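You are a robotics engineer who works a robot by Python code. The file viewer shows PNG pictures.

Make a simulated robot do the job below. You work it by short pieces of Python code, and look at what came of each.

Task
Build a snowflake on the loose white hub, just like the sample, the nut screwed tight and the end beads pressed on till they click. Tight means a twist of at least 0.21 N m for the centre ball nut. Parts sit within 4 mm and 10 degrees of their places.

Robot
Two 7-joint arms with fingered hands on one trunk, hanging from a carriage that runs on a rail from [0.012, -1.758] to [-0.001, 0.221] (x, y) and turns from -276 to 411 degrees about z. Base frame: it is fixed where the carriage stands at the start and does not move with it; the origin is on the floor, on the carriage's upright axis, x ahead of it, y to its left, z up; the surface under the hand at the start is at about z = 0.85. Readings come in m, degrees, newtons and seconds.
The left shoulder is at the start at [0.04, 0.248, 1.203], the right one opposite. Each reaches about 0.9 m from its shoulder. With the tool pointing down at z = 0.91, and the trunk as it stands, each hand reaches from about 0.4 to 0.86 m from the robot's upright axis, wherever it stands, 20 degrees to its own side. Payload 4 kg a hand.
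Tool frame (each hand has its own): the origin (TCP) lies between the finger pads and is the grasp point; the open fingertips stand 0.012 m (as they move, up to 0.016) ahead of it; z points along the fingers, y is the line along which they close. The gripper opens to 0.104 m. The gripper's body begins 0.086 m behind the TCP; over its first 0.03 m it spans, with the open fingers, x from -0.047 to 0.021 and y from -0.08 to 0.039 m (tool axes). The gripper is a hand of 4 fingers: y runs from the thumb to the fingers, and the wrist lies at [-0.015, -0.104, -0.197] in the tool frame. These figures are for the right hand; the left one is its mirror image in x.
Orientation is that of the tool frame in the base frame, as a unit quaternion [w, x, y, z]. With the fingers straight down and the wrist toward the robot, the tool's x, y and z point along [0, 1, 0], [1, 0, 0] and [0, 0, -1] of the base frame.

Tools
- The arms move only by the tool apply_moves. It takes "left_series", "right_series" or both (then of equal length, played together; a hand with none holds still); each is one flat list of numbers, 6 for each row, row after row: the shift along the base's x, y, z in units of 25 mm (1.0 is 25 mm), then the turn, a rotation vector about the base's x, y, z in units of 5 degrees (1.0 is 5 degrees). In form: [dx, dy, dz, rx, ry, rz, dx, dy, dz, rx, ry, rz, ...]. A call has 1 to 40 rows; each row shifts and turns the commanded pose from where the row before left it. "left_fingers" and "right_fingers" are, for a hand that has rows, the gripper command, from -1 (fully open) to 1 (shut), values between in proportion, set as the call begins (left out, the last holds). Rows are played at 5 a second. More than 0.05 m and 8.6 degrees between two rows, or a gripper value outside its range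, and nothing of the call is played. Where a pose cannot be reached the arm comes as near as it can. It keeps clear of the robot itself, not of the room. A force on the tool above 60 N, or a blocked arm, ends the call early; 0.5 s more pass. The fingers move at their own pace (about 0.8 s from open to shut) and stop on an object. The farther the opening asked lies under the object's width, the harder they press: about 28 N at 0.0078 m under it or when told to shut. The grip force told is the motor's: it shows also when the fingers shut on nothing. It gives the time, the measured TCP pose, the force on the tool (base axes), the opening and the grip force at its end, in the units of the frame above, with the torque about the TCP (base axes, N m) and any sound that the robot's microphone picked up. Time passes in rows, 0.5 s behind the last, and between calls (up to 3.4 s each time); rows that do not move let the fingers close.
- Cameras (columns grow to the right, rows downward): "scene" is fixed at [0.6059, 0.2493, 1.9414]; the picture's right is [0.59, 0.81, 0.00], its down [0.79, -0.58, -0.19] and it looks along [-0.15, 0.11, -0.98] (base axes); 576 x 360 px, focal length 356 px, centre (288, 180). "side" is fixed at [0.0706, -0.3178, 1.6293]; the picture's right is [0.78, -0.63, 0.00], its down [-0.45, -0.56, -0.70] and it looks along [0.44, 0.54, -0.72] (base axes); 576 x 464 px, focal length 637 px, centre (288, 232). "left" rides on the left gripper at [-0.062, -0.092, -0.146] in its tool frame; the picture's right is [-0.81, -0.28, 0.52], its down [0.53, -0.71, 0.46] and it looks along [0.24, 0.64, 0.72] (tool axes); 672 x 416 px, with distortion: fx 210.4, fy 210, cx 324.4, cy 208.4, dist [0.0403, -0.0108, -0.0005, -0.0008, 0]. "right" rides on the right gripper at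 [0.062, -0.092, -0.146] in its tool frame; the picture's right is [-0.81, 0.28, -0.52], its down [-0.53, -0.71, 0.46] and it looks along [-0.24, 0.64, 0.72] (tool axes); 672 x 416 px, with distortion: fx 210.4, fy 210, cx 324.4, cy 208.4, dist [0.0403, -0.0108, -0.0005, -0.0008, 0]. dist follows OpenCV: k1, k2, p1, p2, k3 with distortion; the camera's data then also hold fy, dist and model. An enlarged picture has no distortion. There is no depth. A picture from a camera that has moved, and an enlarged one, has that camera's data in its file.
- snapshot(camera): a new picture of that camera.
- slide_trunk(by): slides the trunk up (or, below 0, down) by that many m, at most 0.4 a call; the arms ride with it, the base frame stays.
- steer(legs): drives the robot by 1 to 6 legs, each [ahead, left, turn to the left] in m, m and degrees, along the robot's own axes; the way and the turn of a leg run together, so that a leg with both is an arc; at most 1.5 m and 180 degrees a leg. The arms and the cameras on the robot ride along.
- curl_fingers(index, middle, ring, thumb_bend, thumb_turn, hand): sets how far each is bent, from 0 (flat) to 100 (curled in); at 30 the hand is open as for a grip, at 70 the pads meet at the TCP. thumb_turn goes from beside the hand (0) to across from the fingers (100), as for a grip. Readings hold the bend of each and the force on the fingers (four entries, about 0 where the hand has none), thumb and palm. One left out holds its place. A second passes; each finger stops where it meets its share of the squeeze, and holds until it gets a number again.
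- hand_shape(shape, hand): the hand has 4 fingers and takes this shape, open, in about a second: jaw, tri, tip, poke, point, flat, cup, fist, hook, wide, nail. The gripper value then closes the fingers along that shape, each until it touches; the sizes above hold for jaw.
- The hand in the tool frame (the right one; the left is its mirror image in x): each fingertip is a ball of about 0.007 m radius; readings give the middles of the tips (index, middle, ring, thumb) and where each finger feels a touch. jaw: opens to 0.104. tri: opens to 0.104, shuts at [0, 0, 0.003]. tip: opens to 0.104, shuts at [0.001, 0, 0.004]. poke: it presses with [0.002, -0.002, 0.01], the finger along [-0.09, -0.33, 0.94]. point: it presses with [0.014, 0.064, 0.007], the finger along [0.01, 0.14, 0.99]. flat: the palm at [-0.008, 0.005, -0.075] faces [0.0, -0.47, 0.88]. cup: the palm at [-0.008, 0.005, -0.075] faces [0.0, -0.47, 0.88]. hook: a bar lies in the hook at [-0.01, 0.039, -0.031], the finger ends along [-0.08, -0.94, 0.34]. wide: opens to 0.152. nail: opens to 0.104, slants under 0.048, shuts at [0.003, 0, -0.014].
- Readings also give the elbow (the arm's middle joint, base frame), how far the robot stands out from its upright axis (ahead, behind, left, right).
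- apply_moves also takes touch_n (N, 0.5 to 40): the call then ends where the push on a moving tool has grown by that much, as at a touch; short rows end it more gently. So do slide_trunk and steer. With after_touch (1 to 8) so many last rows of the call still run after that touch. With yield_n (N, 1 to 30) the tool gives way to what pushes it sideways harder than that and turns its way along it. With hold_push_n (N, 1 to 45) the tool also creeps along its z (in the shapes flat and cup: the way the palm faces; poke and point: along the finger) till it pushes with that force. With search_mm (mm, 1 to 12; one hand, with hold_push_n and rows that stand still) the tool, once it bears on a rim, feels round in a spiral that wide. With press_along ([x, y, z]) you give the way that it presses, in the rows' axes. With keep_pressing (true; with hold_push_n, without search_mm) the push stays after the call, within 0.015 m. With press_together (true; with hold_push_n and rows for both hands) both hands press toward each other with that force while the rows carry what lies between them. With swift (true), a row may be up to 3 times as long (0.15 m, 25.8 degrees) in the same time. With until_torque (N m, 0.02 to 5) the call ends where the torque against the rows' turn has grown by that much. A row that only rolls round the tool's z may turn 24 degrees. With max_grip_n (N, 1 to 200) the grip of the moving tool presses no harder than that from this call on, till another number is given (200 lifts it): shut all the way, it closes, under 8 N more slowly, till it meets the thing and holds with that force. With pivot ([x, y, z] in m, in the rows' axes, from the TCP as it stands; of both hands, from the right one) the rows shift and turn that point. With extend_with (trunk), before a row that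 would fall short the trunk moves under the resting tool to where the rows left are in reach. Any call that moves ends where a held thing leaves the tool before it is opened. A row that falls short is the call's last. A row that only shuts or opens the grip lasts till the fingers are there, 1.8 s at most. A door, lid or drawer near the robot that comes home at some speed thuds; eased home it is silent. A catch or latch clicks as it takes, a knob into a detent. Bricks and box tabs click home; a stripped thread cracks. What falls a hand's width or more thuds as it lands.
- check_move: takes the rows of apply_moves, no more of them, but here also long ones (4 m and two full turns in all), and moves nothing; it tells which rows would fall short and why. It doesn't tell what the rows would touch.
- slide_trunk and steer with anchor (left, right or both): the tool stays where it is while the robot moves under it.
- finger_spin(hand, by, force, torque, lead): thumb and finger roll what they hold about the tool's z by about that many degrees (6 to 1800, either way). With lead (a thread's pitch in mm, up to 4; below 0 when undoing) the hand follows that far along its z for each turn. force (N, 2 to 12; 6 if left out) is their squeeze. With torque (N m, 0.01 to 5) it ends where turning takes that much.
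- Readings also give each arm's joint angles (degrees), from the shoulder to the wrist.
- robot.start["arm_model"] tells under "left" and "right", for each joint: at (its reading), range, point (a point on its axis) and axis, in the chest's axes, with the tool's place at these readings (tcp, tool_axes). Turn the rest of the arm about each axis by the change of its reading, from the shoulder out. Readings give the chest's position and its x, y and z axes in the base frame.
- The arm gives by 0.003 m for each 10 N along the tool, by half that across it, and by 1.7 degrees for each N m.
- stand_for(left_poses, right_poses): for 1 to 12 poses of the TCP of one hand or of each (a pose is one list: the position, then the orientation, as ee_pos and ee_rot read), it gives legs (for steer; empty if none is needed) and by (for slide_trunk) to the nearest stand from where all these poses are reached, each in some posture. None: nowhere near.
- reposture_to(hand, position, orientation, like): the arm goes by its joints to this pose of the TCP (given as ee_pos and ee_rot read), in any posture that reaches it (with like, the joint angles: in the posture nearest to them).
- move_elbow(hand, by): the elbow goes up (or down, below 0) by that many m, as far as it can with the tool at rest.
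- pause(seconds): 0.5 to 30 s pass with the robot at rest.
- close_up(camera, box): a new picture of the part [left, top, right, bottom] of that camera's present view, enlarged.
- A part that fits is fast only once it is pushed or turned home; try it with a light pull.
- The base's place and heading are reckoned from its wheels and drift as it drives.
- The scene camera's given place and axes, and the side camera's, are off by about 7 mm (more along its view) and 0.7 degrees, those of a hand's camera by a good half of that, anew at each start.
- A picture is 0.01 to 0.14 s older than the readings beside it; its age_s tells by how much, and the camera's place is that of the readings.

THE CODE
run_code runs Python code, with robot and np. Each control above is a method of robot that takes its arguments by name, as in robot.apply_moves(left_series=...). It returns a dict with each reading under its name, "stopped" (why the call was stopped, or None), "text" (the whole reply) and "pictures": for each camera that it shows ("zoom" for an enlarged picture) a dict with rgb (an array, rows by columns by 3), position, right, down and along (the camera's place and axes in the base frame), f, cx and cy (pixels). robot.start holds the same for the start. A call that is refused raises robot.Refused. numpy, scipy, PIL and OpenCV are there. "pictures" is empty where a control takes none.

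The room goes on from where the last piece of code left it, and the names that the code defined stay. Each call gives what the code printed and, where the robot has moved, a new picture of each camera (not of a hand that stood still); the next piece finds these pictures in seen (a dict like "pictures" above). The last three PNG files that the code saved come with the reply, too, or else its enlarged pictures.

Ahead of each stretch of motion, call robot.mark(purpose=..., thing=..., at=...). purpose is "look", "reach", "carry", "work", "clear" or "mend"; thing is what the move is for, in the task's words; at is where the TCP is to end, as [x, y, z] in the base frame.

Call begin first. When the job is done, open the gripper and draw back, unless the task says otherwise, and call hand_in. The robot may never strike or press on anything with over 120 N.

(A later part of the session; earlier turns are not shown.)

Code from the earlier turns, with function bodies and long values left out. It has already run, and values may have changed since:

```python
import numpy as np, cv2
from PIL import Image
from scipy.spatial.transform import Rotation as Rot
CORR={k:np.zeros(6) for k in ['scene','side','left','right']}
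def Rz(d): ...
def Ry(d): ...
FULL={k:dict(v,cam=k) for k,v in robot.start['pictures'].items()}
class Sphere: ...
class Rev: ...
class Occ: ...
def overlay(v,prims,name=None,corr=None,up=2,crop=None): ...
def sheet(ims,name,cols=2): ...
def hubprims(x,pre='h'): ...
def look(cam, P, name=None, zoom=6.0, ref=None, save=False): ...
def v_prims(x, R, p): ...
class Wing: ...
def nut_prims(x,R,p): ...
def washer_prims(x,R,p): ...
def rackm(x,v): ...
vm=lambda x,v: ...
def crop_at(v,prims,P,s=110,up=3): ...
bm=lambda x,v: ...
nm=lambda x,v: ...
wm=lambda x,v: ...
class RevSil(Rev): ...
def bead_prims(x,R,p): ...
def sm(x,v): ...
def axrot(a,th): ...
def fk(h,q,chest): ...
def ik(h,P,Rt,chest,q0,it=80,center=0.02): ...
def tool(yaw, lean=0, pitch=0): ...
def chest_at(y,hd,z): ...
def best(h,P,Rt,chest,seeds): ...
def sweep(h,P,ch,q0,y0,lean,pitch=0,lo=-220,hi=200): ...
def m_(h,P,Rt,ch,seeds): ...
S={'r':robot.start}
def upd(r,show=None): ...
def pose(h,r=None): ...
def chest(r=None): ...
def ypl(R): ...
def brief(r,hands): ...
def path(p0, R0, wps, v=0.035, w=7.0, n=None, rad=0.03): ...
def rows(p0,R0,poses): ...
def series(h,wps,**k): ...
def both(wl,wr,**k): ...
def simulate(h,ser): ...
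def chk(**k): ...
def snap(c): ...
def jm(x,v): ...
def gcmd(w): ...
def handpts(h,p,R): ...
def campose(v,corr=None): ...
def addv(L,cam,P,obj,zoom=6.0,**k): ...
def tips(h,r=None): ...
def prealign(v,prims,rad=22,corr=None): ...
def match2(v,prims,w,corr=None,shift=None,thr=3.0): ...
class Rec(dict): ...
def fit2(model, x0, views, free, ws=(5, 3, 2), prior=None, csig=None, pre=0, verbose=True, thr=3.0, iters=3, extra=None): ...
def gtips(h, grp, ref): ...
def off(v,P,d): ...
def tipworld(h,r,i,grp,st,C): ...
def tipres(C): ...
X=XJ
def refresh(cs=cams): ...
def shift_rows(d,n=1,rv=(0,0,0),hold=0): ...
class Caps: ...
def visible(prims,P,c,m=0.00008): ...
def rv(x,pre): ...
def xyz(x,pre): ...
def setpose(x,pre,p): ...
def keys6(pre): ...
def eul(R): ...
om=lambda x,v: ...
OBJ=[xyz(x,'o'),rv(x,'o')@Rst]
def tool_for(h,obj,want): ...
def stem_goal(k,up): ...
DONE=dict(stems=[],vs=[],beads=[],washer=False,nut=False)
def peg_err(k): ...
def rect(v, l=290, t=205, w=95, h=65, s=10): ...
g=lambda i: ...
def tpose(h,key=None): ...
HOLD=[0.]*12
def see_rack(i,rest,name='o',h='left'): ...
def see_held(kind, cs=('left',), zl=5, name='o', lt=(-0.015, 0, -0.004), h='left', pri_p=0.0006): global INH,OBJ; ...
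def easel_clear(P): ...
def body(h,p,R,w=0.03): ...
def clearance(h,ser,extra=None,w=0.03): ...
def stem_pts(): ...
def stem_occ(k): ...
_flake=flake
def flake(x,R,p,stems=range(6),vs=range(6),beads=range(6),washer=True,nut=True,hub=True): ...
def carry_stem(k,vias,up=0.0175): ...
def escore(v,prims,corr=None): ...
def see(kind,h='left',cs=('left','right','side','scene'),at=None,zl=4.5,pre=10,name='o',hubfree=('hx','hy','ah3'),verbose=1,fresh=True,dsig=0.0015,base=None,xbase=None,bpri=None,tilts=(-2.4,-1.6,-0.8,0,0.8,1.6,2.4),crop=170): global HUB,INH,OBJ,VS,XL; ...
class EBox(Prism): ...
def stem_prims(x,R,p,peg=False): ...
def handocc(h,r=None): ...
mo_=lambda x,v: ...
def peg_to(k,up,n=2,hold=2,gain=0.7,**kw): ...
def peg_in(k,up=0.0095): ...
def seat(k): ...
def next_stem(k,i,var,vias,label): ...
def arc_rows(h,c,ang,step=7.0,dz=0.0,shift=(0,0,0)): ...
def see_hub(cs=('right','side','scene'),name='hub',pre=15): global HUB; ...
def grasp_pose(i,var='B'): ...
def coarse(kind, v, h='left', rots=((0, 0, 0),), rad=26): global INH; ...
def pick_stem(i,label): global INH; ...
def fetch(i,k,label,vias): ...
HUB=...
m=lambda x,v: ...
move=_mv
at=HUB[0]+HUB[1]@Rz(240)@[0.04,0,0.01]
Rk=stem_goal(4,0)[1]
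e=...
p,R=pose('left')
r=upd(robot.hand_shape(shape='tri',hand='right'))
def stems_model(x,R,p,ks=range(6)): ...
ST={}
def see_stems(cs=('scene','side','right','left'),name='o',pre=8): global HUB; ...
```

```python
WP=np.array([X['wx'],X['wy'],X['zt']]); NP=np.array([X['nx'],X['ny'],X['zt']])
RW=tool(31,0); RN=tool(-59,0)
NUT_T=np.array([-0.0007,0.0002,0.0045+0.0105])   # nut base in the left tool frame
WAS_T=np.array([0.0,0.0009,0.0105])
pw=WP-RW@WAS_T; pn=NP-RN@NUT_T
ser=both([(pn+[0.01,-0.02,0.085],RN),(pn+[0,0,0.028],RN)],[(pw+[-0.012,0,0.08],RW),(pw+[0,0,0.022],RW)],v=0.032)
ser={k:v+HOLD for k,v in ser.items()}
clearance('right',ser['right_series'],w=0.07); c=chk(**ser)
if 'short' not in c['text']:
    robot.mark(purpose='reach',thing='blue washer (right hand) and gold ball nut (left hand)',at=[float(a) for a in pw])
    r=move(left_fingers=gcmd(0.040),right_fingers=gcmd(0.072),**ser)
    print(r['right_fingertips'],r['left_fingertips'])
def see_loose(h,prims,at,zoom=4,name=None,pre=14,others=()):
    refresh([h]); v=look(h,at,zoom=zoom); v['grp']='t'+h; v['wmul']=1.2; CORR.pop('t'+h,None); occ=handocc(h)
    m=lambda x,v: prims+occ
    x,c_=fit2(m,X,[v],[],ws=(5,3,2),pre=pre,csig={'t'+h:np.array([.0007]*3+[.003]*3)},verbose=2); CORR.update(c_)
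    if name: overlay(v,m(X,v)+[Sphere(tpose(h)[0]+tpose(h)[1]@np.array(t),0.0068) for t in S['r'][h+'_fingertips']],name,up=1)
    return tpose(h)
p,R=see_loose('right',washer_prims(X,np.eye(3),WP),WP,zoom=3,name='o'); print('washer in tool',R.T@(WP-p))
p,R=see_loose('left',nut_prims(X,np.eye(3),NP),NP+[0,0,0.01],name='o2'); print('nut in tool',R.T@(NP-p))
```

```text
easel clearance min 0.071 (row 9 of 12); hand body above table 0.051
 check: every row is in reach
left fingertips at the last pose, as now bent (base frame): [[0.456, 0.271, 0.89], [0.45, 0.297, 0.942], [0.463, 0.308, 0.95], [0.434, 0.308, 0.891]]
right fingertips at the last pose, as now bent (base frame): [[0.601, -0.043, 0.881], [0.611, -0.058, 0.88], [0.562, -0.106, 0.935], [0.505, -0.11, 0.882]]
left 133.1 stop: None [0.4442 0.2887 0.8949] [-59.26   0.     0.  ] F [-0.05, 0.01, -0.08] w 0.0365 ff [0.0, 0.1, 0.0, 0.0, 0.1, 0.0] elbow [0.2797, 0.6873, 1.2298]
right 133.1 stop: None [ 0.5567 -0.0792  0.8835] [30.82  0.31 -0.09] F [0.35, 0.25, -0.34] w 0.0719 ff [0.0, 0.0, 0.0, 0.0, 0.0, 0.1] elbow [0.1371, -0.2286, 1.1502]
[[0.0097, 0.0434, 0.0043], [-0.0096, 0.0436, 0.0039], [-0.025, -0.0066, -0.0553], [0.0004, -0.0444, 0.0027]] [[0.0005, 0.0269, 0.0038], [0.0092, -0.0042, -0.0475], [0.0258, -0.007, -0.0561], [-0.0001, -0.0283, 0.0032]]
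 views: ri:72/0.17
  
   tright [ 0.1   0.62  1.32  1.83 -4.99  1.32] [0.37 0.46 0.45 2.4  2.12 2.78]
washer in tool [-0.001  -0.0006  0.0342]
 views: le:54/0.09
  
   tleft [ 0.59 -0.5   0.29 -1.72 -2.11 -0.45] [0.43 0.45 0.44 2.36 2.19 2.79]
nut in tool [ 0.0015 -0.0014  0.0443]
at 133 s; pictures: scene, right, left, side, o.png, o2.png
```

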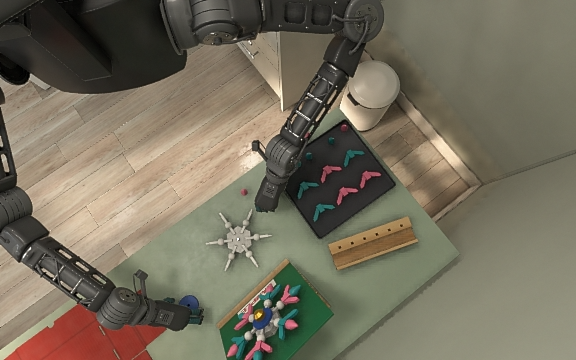

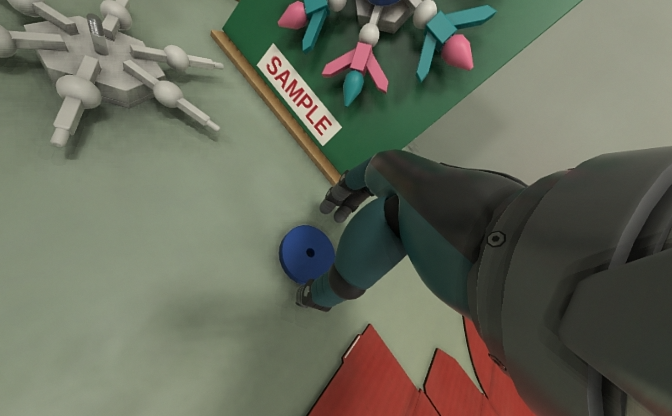

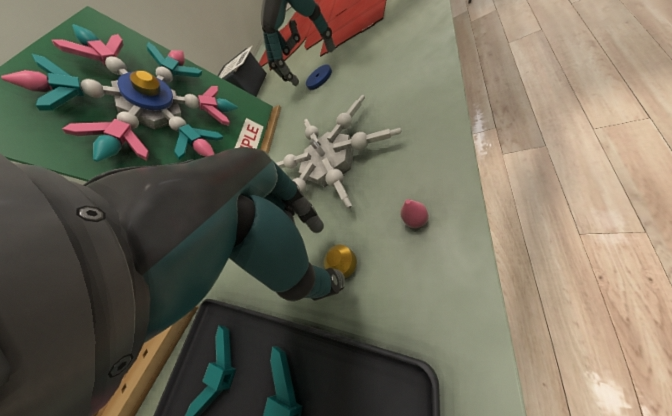

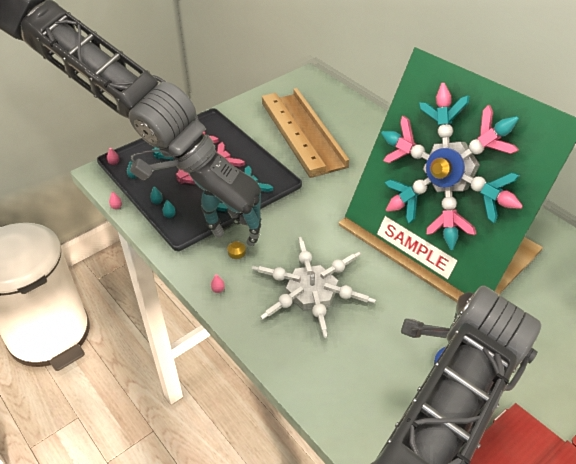

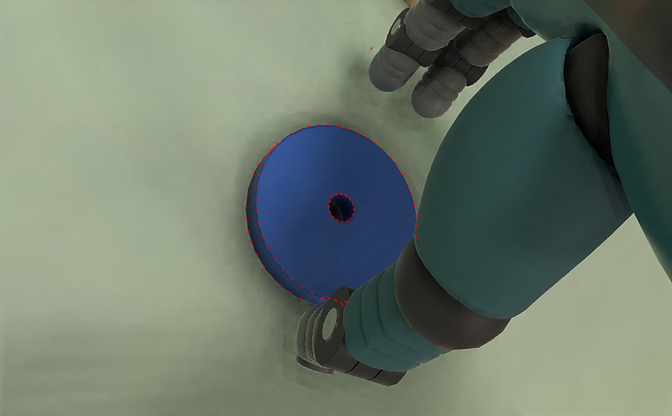

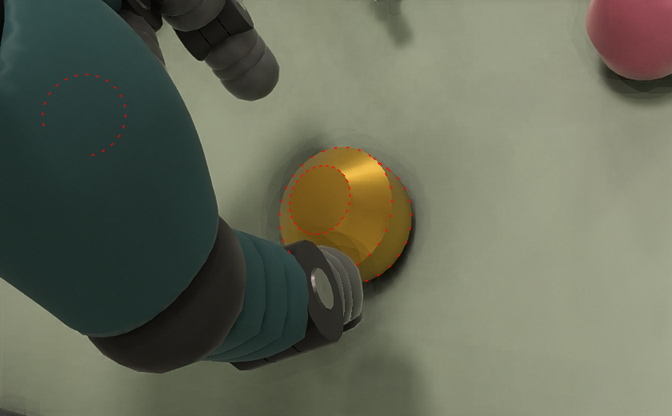

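```python
p,R=tpose('right'); dr=WP-(p+R@WAS_T)+[0,0,-0.0012]
p,R=tpose('left'); dl=NP-(p+R@NUT_T)
mk=lambda d: shift_rows(d*[0.85,0.85,0.3])+shift_rows([0,0,d[2]*0.5],2)+shift_rows([0,0,d[2]*0.2],3)+HOLD
r=move(left_series=mk(dl),right_series=mk(dr),touch_n=2.5)
print(r.get('right_touch'),r['right_force'])
p,R=see_loose('right',washer_prims(X,np.eye(3),WP),WP,zoom=3,name='o'); print('washer in tool',R.T@(WP-p))
p,R=see_loose('left',nut_prims(X,np.eye(3),NP),NP+[0,0,0.01],name='o2'); print('nut in tool',R.T@(NP-p))
```

```text
left 135.2 stop: stopped in row 6 (right hand): the force on the tool changed by as much as was asked; the commanded pose now lies on the row's line, as far along as the tool got [0.4469 0.2924 0.8672] [-59.26   0.     0.  ] F [-0.3, -0.2, 0.5] w 0.0365 ff [0.0, 0.0, 0.0, 0.0, 0.0, 0.1] elbow [0.2743, 0.6826, 1.208]
right 135.2 stop: stopped in row 6 (right hand): the force on the tool changed by as much as was asked; the commanded pose now lies on the row's line, as far along as the tool got [ 0.5569 -0.08    0.8614] [30.82  0.31 -0.09] F [0.3, -0.6, 1.0] w 0.072 ff [0.0, 0.7, 0.1, 0.1, 0.0, 0.0] elbow [0.1412, -0.2192, 1.1402]
   | stopped in row 6 (right hand): the force on the tool changed by as much as was asked; the commanded pose now lies on the row's line, as far along as the tool got
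[None, [-0.0118, 0.0441, 0.0121], None, None] [0.3, -0.6, 1.0]
 views: ri:68/0.21
  
   tright [-0.25  1.34  0.92  4.05 -3.31  2.83] [0.34 0.44 0.44 2.5  2.18 2.77]
washer in tool [-0.0015 -0.0003  0.0115]
 views: le:71/0.15
  
   tleft [-0.42 -0.16 -0.39 -0.98  1.44 -0.65] [0.37 0.4  0.37 2.33 2.21 2.77]
nut in tool [-0.0016  0.0016  0.0155]
at 135 s; pictures: scene, right, left, side, o.png, o2.png
```

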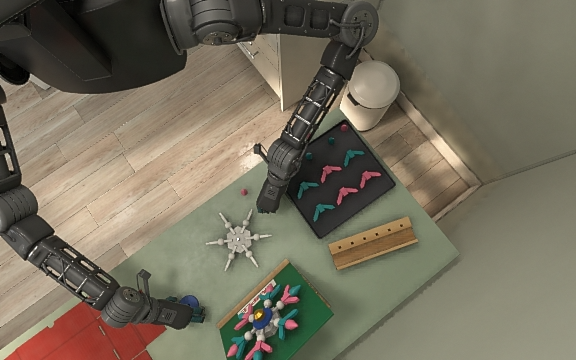

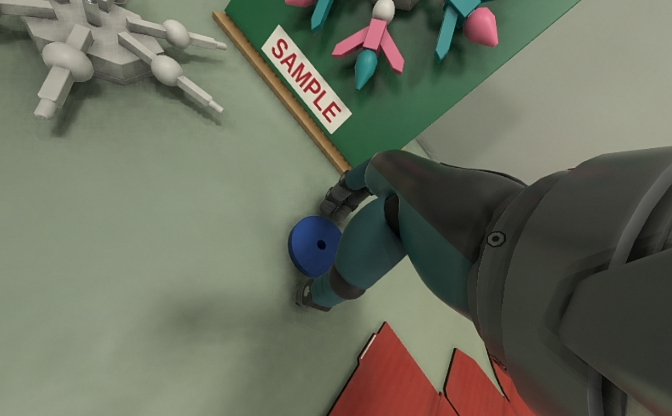

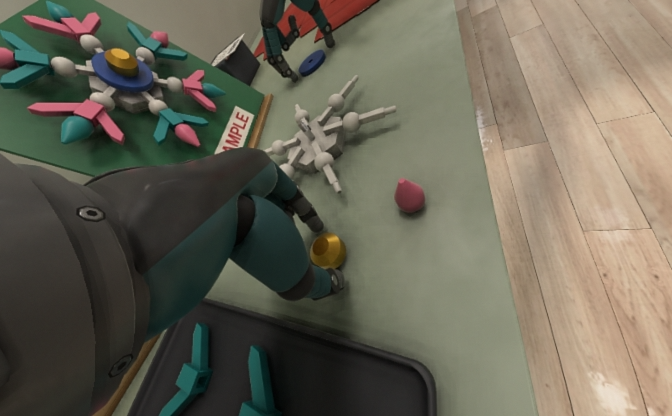

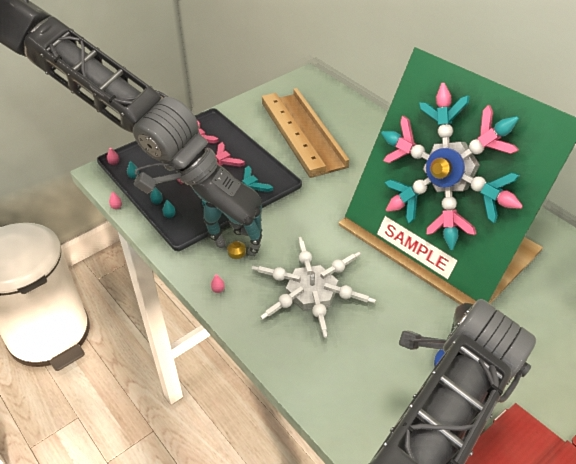

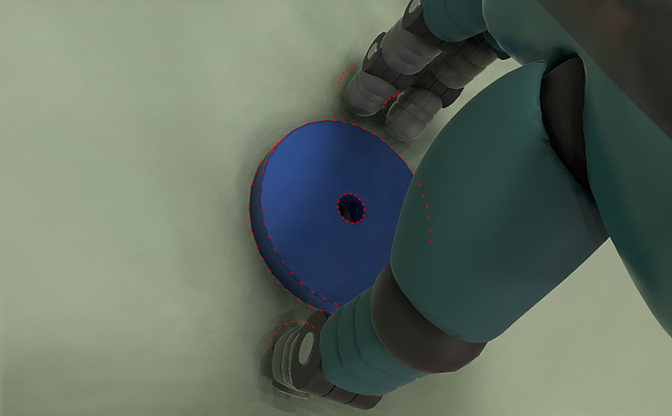

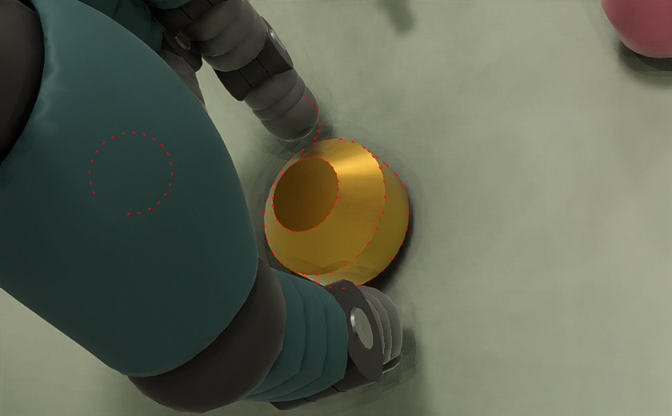

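```python
p,R=pose('right')
r=move(right_series=shift_rows(R@[-0.001,-0.0008,0.0013],1,R@[-1.0,0,0]))
r=move(right_series=[0.]*6,right_fingers=1,max_grip_n=8)
print(r.get('right_touch'),r['right_fingertips'])
robot.mark(purpose='carry',thing='blue washer',at=[float(a) for a in HUB[0]+[0,0,0.018]])
r=move(right_series=shift_rows([0,0,0.005])+shift_rows([0,0,0.02],2,hold=1))
print(r.get('right_touch'),r['right_fingertips'])
p,R=pose('right'); INH=[WAS_T.copy(),R.T@np.eye(3)]
see_held('washer',cs=('right',),zl=3.2,h='right',lt=(0,0,0.004),pri_p=0.001)
v=look('left',OBJ[0]); Image.fromarray(v['rgb']).save('o2.png')
```

```text
right 136.0 stop: None [ 0.5566 -0.0805  0.8613] [30.67  0.31 -1.01] F [-0.2, 0.6, 2.4] w 0.0721 ff [0.1, 0.0, 0.1, 0.0, 2.6, 0.0] elbow [0.1369, -0.2195, 1.1399]
right 137.5 stop: None [ 0.555  -0.0819  0.8619] [30.67  0.35 -0.85] F [-0.91, -0.07, 3.15] w 0.0513 ff [1.8, 1.5, 0.0, 0.2, 7.3, 0.0] elbow [0.1344, -0.2194, 1.1412]
[[0.0066, 0.0231, 0.0044], [-0.0072, 0.0235, 0.0041], None, [0.0023, -0.0391, 0.0075]] [[0.0091, 0.0286, 0.005], [-0.0088, 0.029, 0.0036], [-0.0255, -0.0072, -0.0563], [0.0002, -0.0387, 0.0032]]
right 138.6 stop: None [ 0.5555 -0.0816  0.886 ] [30.82  0.21 -1.07] F [-0.4, -0.3, -1.4] w 0.0494 ff [3.9, 3.7, 0.1, 0.0, 7.8, 0.1] elbow [0.1363, -0.2306, 1.1499]
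[[0.0071, 0.0238, 0.0043], [-0.0062, 0.0241, 0.0046], None, [0.0005, -0.0321, 0.0026]] [[0.0091, 0.0286, 0.005], [-0.0088, 0.029, 0.0036], [-0.0252, -0.0046, -0.0651], [-0.0002, -0.0379, 0.0031]]
 views: ri:21/0.33
  ox=555.89(0.57), oy=-84.46(0.14), oz=874.51(0.84), ao1=-11.65(0.83), ao2=-2.10(1.12), ao3=0.12(3.98)
  held: in tool [-0.0027 -0.0013  0.0115] ypr [  0.33  -2.07 -11.66]
at 139 s; pictures: scene, right, side, o.png, o2.png
```

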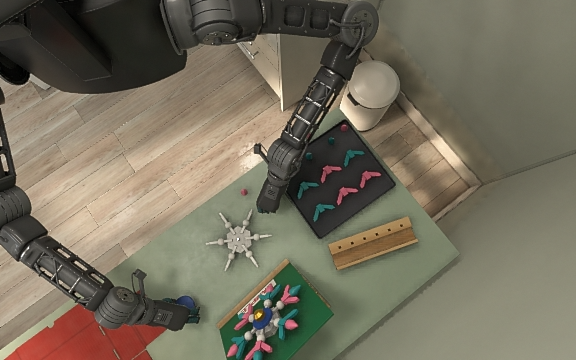

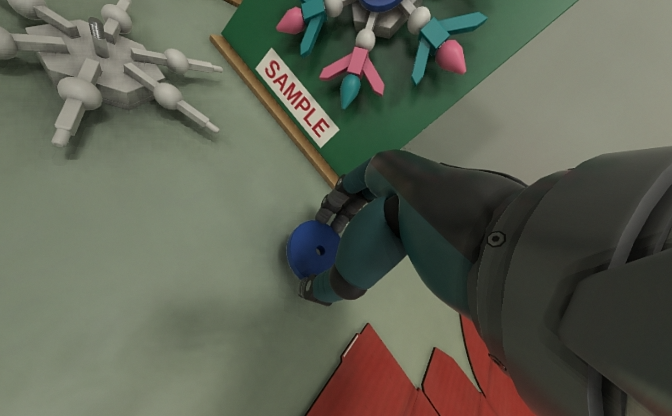

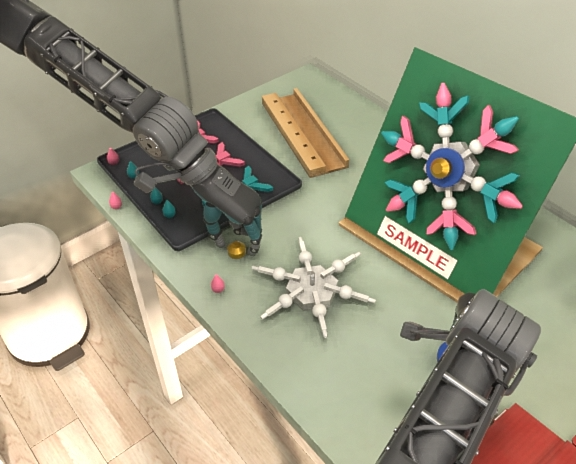

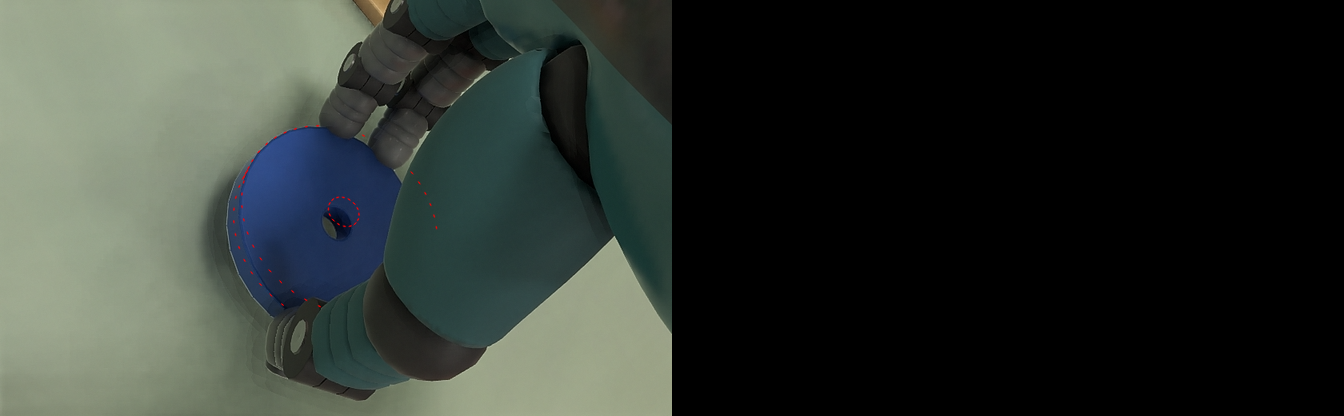

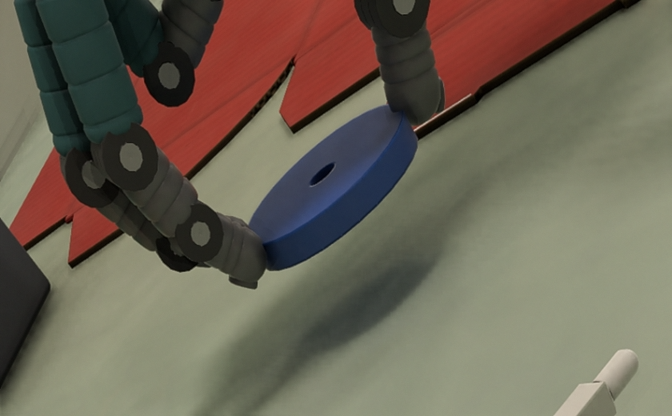

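```python
p,R=pose('right'); INH=[np.array([0,-0.004,0.0112]),R.T@np.eye(3)]
o0=p+R@INH[0]; refresh(['right','left'])
vs_=[look('right',o0,zoom=3.2),look('left',o0)]; vs_[1]['grp']='tleft'; occ=handocc('right')
x=dict(X); setpose(x,'o',o0); m=lambda x,v: washer_prims(x,rv(x,'o'),xyz(x,'o'))+occ
x,_=fit2(m,x,vs_,['ox','oy','oz','ao1','ao2'],ws=(6,4,3,2),pre=12,prior={'ao1':(0,2),'ao2':(0,2)})
sheet([overlay(v,m(x,v),up=1) for v in vs_],'o')
INH=[R.T@(xyz(x,'o')-p),R.T@rv(x,'o')]; print(INH[0],eul(rv(x,'o')))
# stud height
v=look('side',HUB[0]+[0,0,0.02]); v2=look('left',HUB[0]+[0,0,0.02]); v2['grp']='tleft'
sheet([overlay(q,[Rev([(0.004,0.0),(0.004,0.027),(0.0028,0.0282)],np.eye(3),HUB[0],circles=(1,2))],up=1) for q in (v,v2)],'o2')
```

```text
views: ri:54/0.55 le:52/0.47
  ox=550.78(0.10), oy=-84.30(0.07), oz=875.18(0.07), ao1=0.67(0.18), ao2=1.89(0.20)
[ 0.0001 -0.0056  0.0107] [0.01 1.89 0.67]
at 139 s; pictures: o.png, o2.png
```

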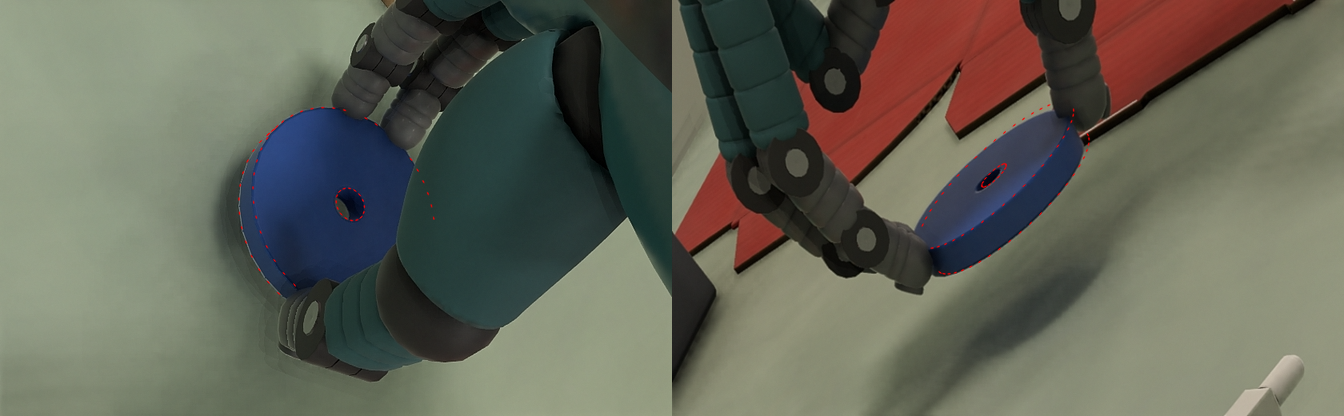

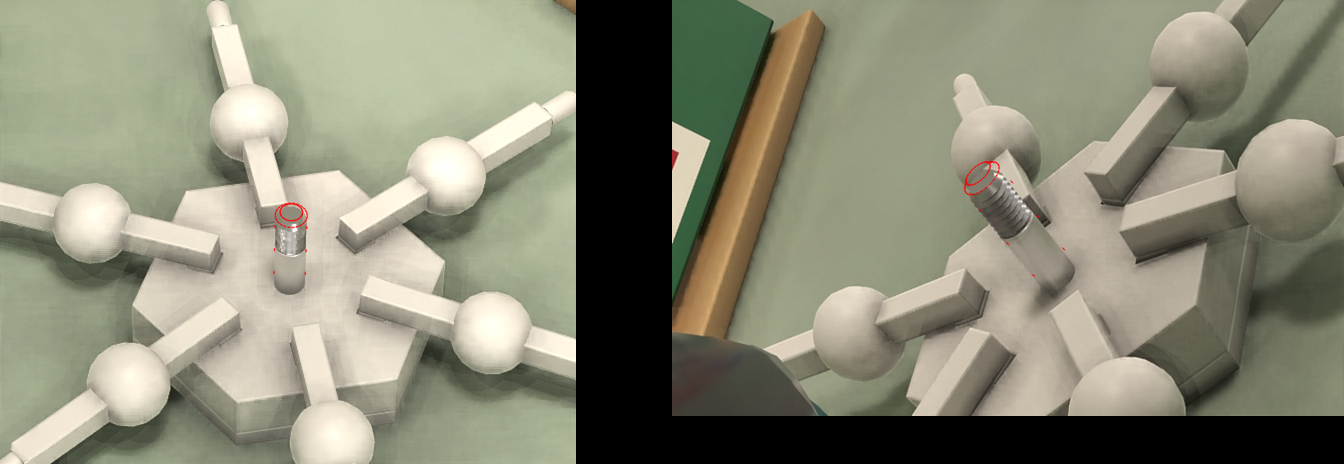

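```python
p,R=pose('right'); obj=[p+R@INH[0],R@INH[1]]
pt,Rt=tool_for('right',obj,(HUB[0]+[0,0,0.0325],np.eye(3)@Rz(eul(obj[1])[0])))
ser=series('right',[([0.54,-0.04,0.935],Rt),(pt+[0,0,0.028],Rt),(pt,Rt)],v=0.03,rad=0.02)+HOLD
clearance('right',ser,w=0.06); c=chk(right_series=ser)
def base_stems(x,R,p):
    y=dict(x); y.update(ST)
    return _flake(y,R,p,[],[],[],DONE['washer'],False)[:1]+(washer_prims(y,R,p+[0,0,0.0075]) if DONE['washer'] else [])+stems_model(y,R,p)+[Occ(Rev([(0.0042,0),(0.0042,0.028)],R,p))]
if 'short' not in c['text']:
    r=move(right_series=ser)
    x=see('washer',h='right',cs=('right','left','side','scene'),at=HUB[0]+[0,0,0.025],zl=3,base=base_stems,crop=230)
    print('washer off',(OBJ[0]-HUB[0])*1000,eul(OBJ[1]))
```

```text
easel clearance min 0.083 (row 2 of 14); hand body above table 0.062
 check: every row is in reach
right fingertips at the last pose, as now bent (base frame): [[0.513, 0.175, 0.91], [0.523, 0.16, 0.91], [0.499, 0.129, 0.978], [0.461, 0.133, 0.908]]
right 141.4 stop: None [0.4927 0.1521 0.9143] [30.74 -1.1  -2.47] F [0.15, -0.23, -0.22] w 0.0494 ff [4.1, 3.5, 0.0, 0.0, 7.9, 0.1] elbow [0.1508, -0.1643, 1.1192]
 views: ri:551/0.3 le:515/0.5 si:309/0.52 sc:624/0.32
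  ox=488.95(0.15), oy=150.35(0.15), oz=903.76(0.06), ao1=0.36(0.17), ao2=-1.78(0.17), ao3=-0.01(2.50), odep=1.55(0.53), hx=489.61(0.14), hy=150.77(0.14), ah3=0.02(0.02)
  search -1.0 mm 0.0 deg (score 3.58 vs mean 2.16); hub [0.4896 0.1508 0.8692] [-179.02    0.      0.  ] in tool [ 0.0003 -0.0048  0.0091]
washer off [-0.6596 -0.4225 34.539 ] [-0.03 -1.87  0.73]
at 141 s; pictures: scene, right, side, o.png
```

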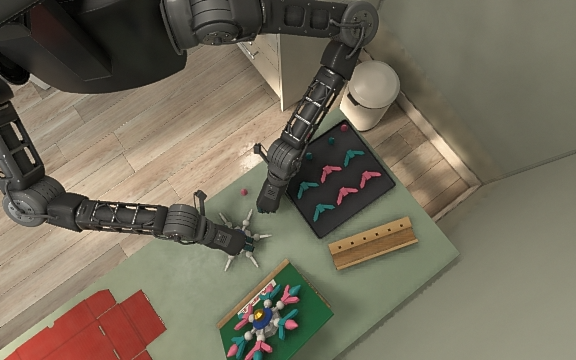

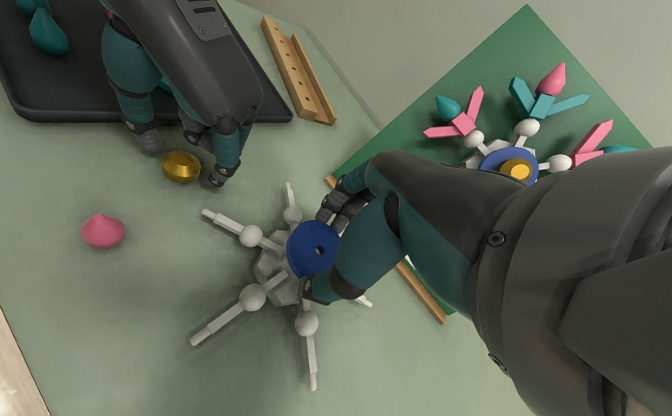

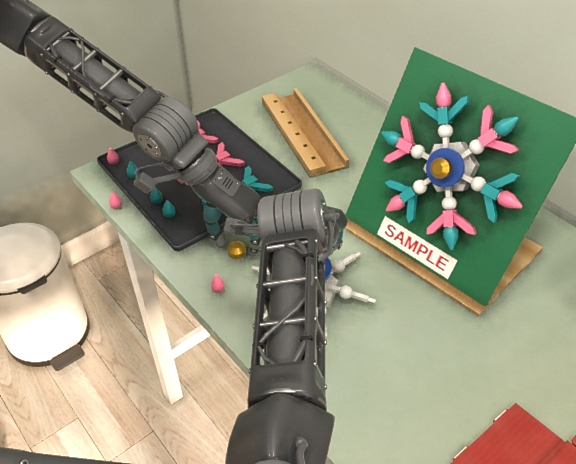

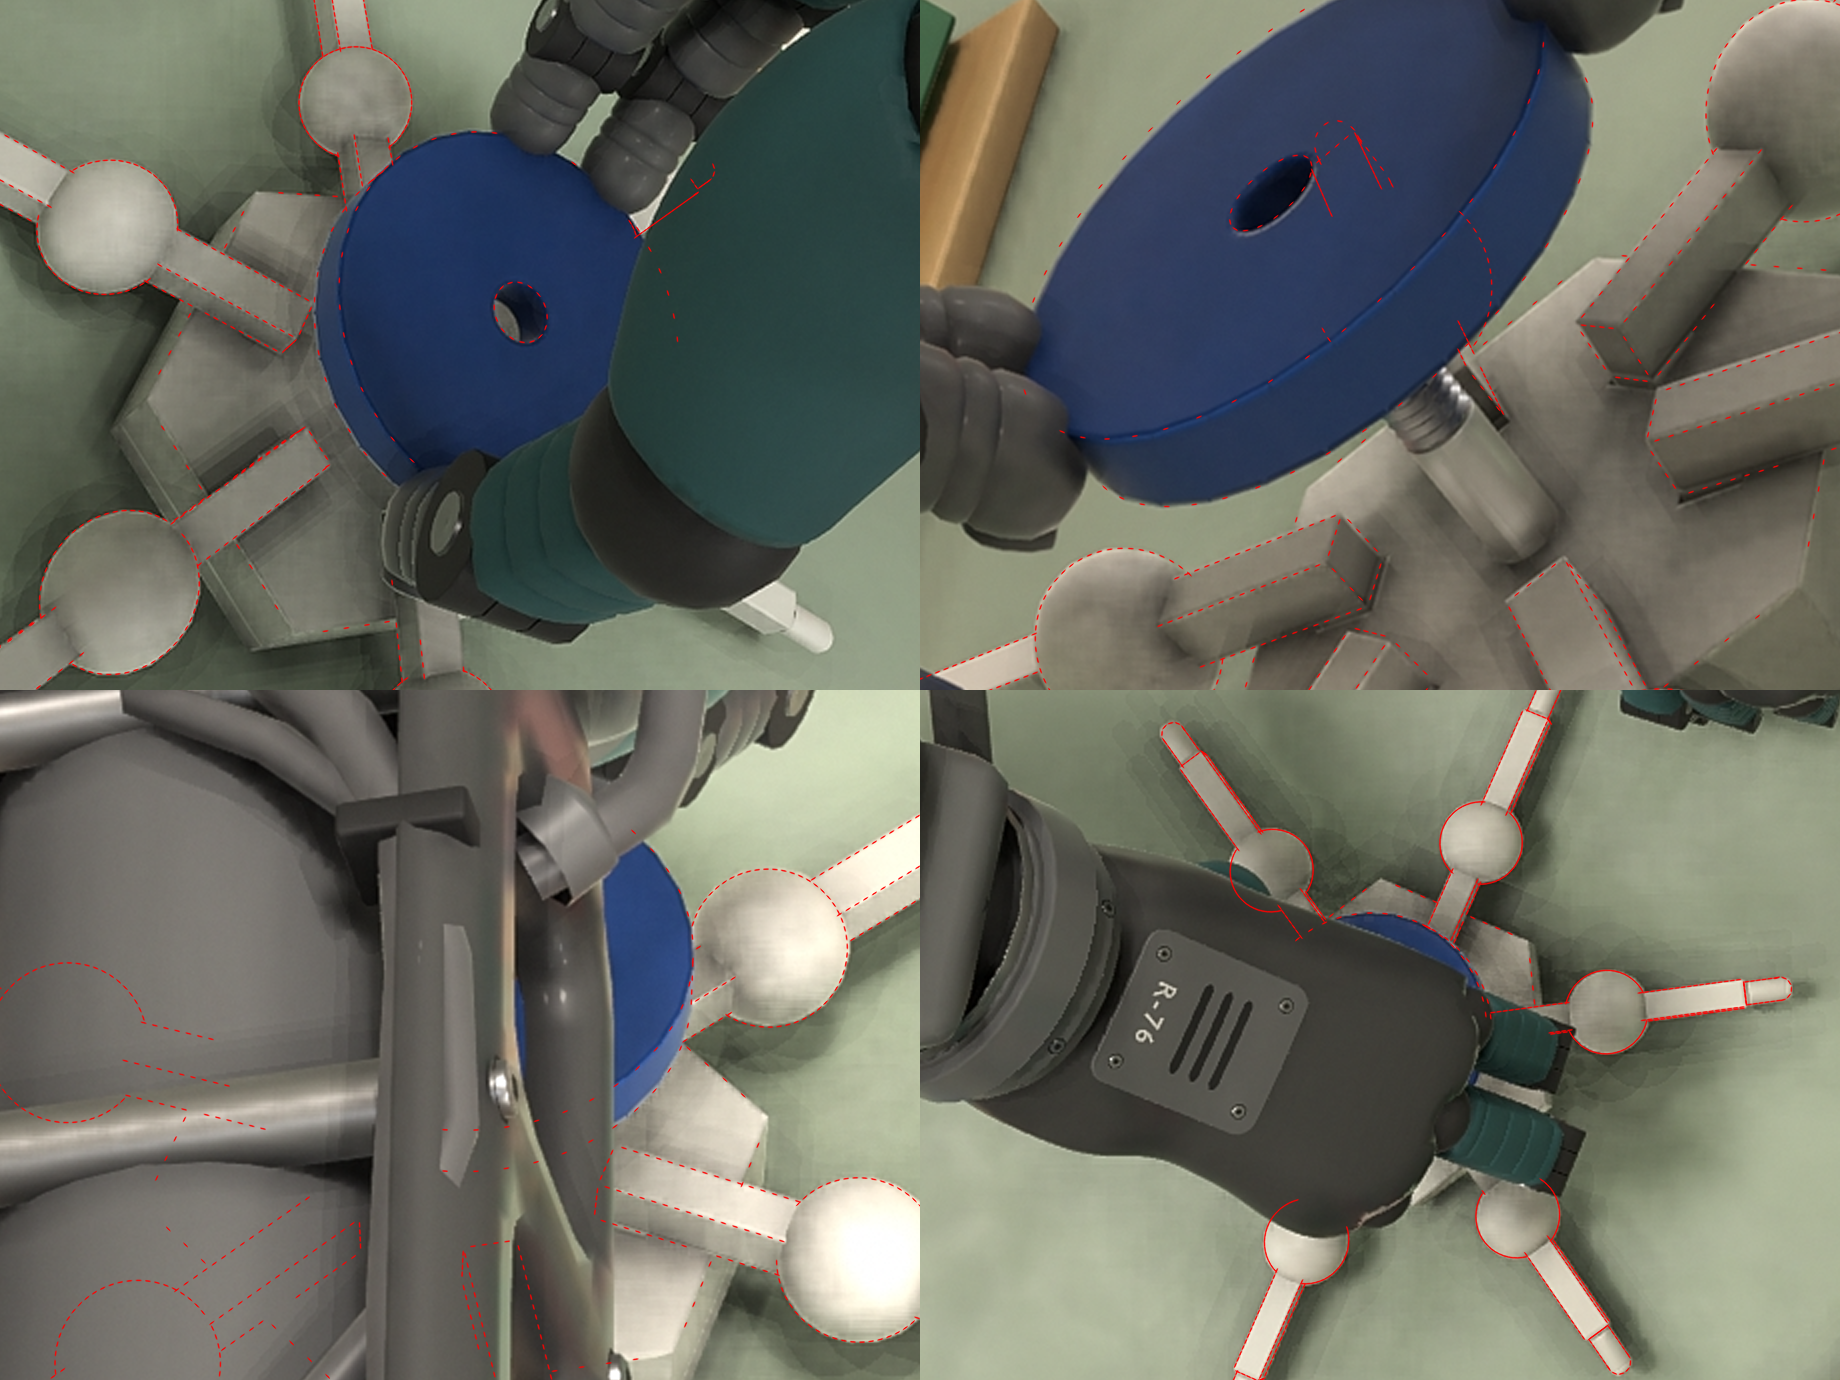

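```python
p,R=pose('right'); rvv=np.array([-0.6,1.6,0]); G=Rot.from_rotvec(np.radians(rvv)).as_matrix()
d=G@(p-OBJ[0])-(p-OBJ[0])+[0.0006,0.0004,-0.003]
r=move(right_series=shift_rows(d,1,rvv)+shift_rows([0,0,-0.010],4,hold=1),touch_n=2.0)
x=see('washer',h='right',cs=('right','left','scene'),at=HUB[0]+[0,0,0.02],zl=3,base=base_stems,crop=200,verbose=0,name=None)
print('washer off',(OBJ[0]-HUB[0])*1000,eul(OBJ[1]))
if not r['stopped'] and OBJ[0][2]-HUB[0][2]<0.024:
    r=move(right_series=shift_rows([0,0,-(OBJ[0][2]-HUB[0][2]-0.0072)],5,hold=1),touch_n=2.0)
    x=see('washer',h='right',cs=('right','left','scene'),at=HUB[0]+[0,0,0.015],zl=3,base=base_stems,crop=170,verbose=0)
    print('washer off',(OBJ[0]-HUB[0])*1000,eul(OBJ[1]))
```

```text
right 142.8 stop: None [0.4925 0.1545 0.9006] [30.76 -1.05 -0.47] F [0.3, 0.1, -0.8] w 0.0496 ff [4.0, 4.1, 0.0, 0.0, 8.2, 0.0] elbow [0.1554, -0.1531, 1.1128]
  search 2.6 mm -0.8 deg (score 3.50 vs mean 2.05); hub [0.4896 0.1513 0.8692] [-178.97    0.      0.  ] in tool [-0.0008 -0.004   0.0124]
washer off [-0.1647  0.8044 19.6616] [-0.12 -0.93 -0.66]
right 144.0 stop: stopped in row 4 (right hand): the force on the tool changed by as much as was asked; the commanded pose now lies on the row's line, as far along as the tool got [0.4938 0.1529 0.8952] [30.76 -1.11 -0.37] F [0.5, 0.9, -0.5] w 0.0494 ff [4.2, 4.0, 0.1, 0.0, 8.3, 0.1] elbow [0.1524, -0.151, 1.1118]
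   | stopped in row 4 (right hand): the force on the tool changed by as much as was asked; the commanded pose now lies on the row's line, as far along as the tool got
  search -0.4 mm -0.8 deg (score 3.38 vs mean 2.23); hub [0.4901 0.1512 0.8692] [-179.    0.    0.] in tool [ 0.0004 -0.0039  0.0123]
washer off [ 0.7134 -0.2054 14.4416] [-0.08 -0.84 -0.53]
at 144 s; pictures: scene, right, side, o.png
```

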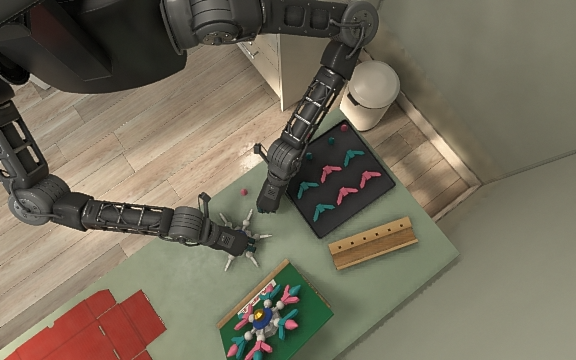

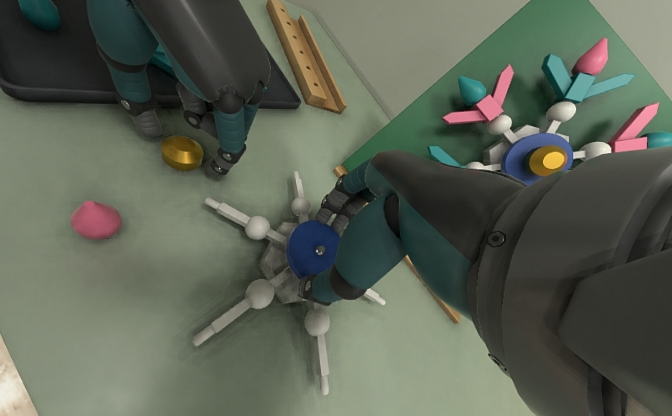

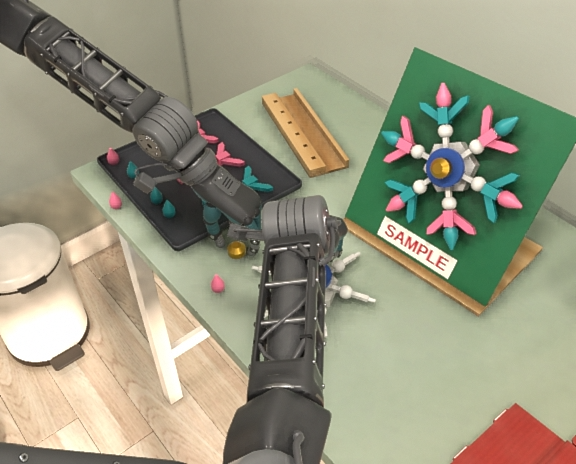

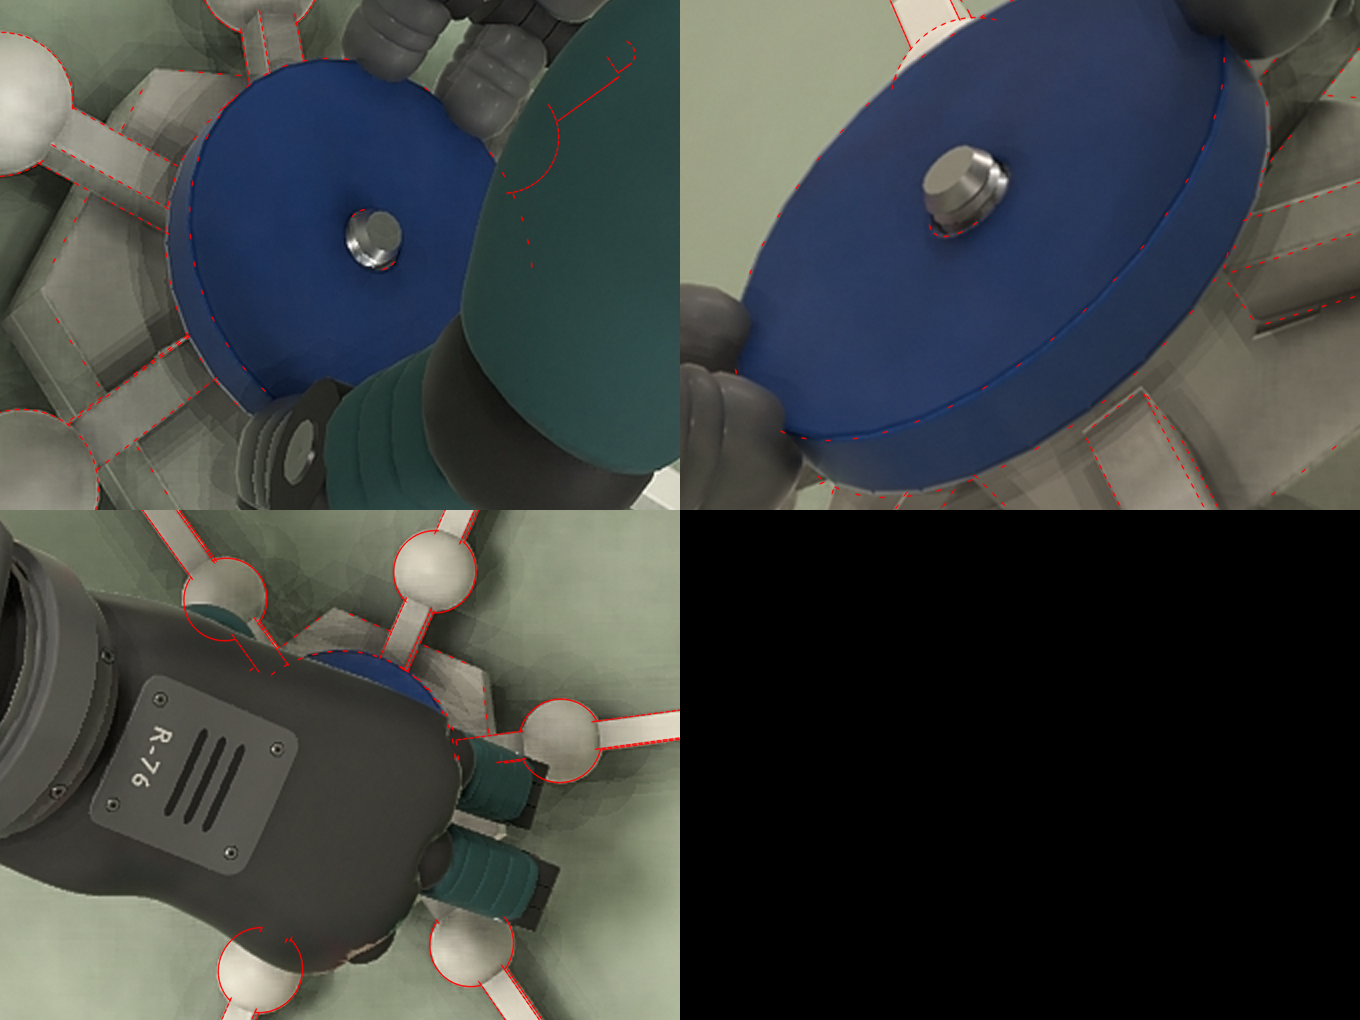

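```python
import inspect
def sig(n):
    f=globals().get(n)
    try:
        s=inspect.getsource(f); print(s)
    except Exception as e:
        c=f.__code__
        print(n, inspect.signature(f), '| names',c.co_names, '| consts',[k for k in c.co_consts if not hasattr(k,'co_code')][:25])
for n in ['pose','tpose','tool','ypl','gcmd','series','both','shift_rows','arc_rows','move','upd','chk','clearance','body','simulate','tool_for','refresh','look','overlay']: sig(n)
print(HOLD, NUT_T, RN, NP)
```

```text
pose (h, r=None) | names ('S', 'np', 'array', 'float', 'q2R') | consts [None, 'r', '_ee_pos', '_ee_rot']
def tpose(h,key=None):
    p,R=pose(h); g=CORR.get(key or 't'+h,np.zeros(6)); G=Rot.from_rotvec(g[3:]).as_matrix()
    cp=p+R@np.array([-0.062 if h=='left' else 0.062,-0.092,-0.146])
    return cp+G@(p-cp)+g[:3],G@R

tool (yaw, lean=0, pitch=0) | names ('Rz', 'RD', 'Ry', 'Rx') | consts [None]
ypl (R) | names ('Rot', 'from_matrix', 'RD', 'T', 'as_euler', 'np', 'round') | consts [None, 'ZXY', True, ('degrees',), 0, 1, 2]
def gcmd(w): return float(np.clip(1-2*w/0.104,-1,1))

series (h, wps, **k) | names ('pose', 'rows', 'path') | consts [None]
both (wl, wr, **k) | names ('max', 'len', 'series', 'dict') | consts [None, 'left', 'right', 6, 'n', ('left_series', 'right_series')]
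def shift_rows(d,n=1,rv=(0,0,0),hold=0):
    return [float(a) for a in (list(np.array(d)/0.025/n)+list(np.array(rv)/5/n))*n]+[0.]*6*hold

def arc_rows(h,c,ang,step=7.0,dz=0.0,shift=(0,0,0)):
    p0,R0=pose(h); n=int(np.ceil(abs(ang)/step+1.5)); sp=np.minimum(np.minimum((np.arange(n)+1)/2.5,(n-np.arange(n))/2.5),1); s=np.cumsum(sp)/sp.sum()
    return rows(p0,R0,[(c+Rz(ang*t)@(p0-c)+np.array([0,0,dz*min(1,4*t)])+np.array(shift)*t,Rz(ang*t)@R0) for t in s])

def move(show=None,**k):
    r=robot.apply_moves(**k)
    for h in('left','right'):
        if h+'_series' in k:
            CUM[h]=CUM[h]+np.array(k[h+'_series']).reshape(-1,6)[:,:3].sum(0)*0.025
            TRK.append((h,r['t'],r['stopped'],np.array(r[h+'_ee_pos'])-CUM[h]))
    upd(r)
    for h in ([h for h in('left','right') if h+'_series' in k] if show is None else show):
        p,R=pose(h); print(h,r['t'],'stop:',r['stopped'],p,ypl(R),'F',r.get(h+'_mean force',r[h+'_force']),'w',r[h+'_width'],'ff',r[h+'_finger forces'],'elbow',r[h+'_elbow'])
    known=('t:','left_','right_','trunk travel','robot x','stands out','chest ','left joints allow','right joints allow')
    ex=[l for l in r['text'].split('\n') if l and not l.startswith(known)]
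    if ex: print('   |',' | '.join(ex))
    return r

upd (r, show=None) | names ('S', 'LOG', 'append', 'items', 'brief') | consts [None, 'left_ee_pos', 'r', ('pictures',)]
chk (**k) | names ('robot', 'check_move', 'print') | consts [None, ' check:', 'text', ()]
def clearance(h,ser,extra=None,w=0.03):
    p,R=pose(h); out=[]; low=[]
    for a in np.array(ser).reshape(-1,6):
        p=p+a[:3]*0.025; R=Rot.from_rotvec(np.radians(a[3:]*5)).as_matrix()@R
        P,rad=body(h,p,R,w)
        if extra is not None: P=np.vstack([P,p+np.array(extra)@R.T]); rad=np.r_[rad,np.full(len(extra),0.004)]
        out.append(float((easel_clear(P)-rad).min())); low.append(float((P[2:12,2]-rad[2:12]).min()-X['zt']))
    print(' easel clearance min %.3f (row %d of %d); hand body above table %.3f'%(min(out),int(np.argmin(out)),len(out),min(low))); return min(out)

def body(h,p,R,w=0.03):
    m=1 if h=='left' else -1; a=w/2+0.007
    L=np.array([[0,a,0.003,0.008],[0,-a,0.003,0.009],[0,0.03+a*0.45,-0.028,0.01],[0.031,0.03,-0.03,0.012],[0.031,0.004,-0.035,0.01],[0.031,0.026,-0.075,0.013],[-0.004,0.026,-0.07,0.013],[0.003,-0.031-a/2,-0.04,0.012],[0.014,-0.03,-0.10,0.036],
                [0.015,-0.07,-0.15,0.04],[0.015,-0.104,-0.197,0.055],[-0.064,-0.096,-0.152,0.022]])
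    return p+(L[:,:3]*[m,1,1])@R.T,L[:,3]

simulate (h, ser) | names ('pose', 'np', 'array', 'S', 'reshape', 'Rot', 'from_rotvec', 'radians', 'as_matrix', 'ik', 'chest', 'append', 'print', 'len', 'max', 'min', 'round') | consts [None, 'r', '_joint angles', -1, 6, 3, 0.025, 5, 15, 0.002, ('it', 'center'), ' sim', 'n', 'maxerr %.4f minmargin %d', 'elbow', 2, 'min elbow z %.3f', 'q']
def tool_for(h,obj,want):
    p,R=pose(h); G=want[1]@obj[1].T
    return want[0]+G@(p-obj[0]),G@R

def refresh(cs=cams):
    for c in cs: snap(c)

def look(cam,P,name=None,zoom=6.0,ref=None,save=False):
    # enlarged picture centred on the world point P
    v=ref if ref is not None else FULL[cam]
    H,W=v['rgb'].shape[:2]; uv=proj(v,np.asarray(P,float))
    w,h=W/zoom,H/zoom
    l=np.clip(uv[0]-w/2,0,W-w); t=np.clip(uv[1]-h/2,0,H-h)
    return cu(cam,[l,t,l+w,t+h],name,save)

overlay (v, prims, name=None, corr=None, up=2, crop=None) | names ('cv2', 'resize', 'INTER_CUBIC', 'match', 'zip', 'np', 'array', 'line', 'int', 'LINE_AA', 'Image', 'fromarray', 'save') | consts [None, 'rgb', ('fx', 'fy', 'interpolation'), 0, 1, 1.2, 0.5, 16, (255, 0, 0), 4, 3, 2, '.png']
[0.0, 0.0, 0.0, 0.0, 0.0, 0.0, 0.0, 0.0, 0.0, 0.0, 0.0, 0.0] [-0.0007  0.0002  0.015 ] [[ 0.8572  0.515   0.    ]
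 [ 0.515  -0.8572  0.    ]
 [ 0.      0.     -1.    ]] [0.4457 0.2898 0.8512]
at 144 s; pictures: none, as the robot has not moved
```

```python
refresh(['left','right','side','scene'])
ims=[FULL[c]['rgb'] for c in ['scene','side','left','right']]
sheet(ims,'all4')
pt,Rt=see_loose('left',nut_prims(X,np.eye(3),NP),NP+[0,0,0.01],zoom=4,name='nutv')
print(Rt.T@(NP-pt))
```

```text
views: le:71/0.19
  
   tleft [-0.41 -0.13 -0.32 -0.9   1.68 -0.59] [0.37 0.4  0.37 2.33 2.21 2.77]
[-0.0016  0.0018  0.0155]
at 144 s; pictures: all4.png, nutv.png
```

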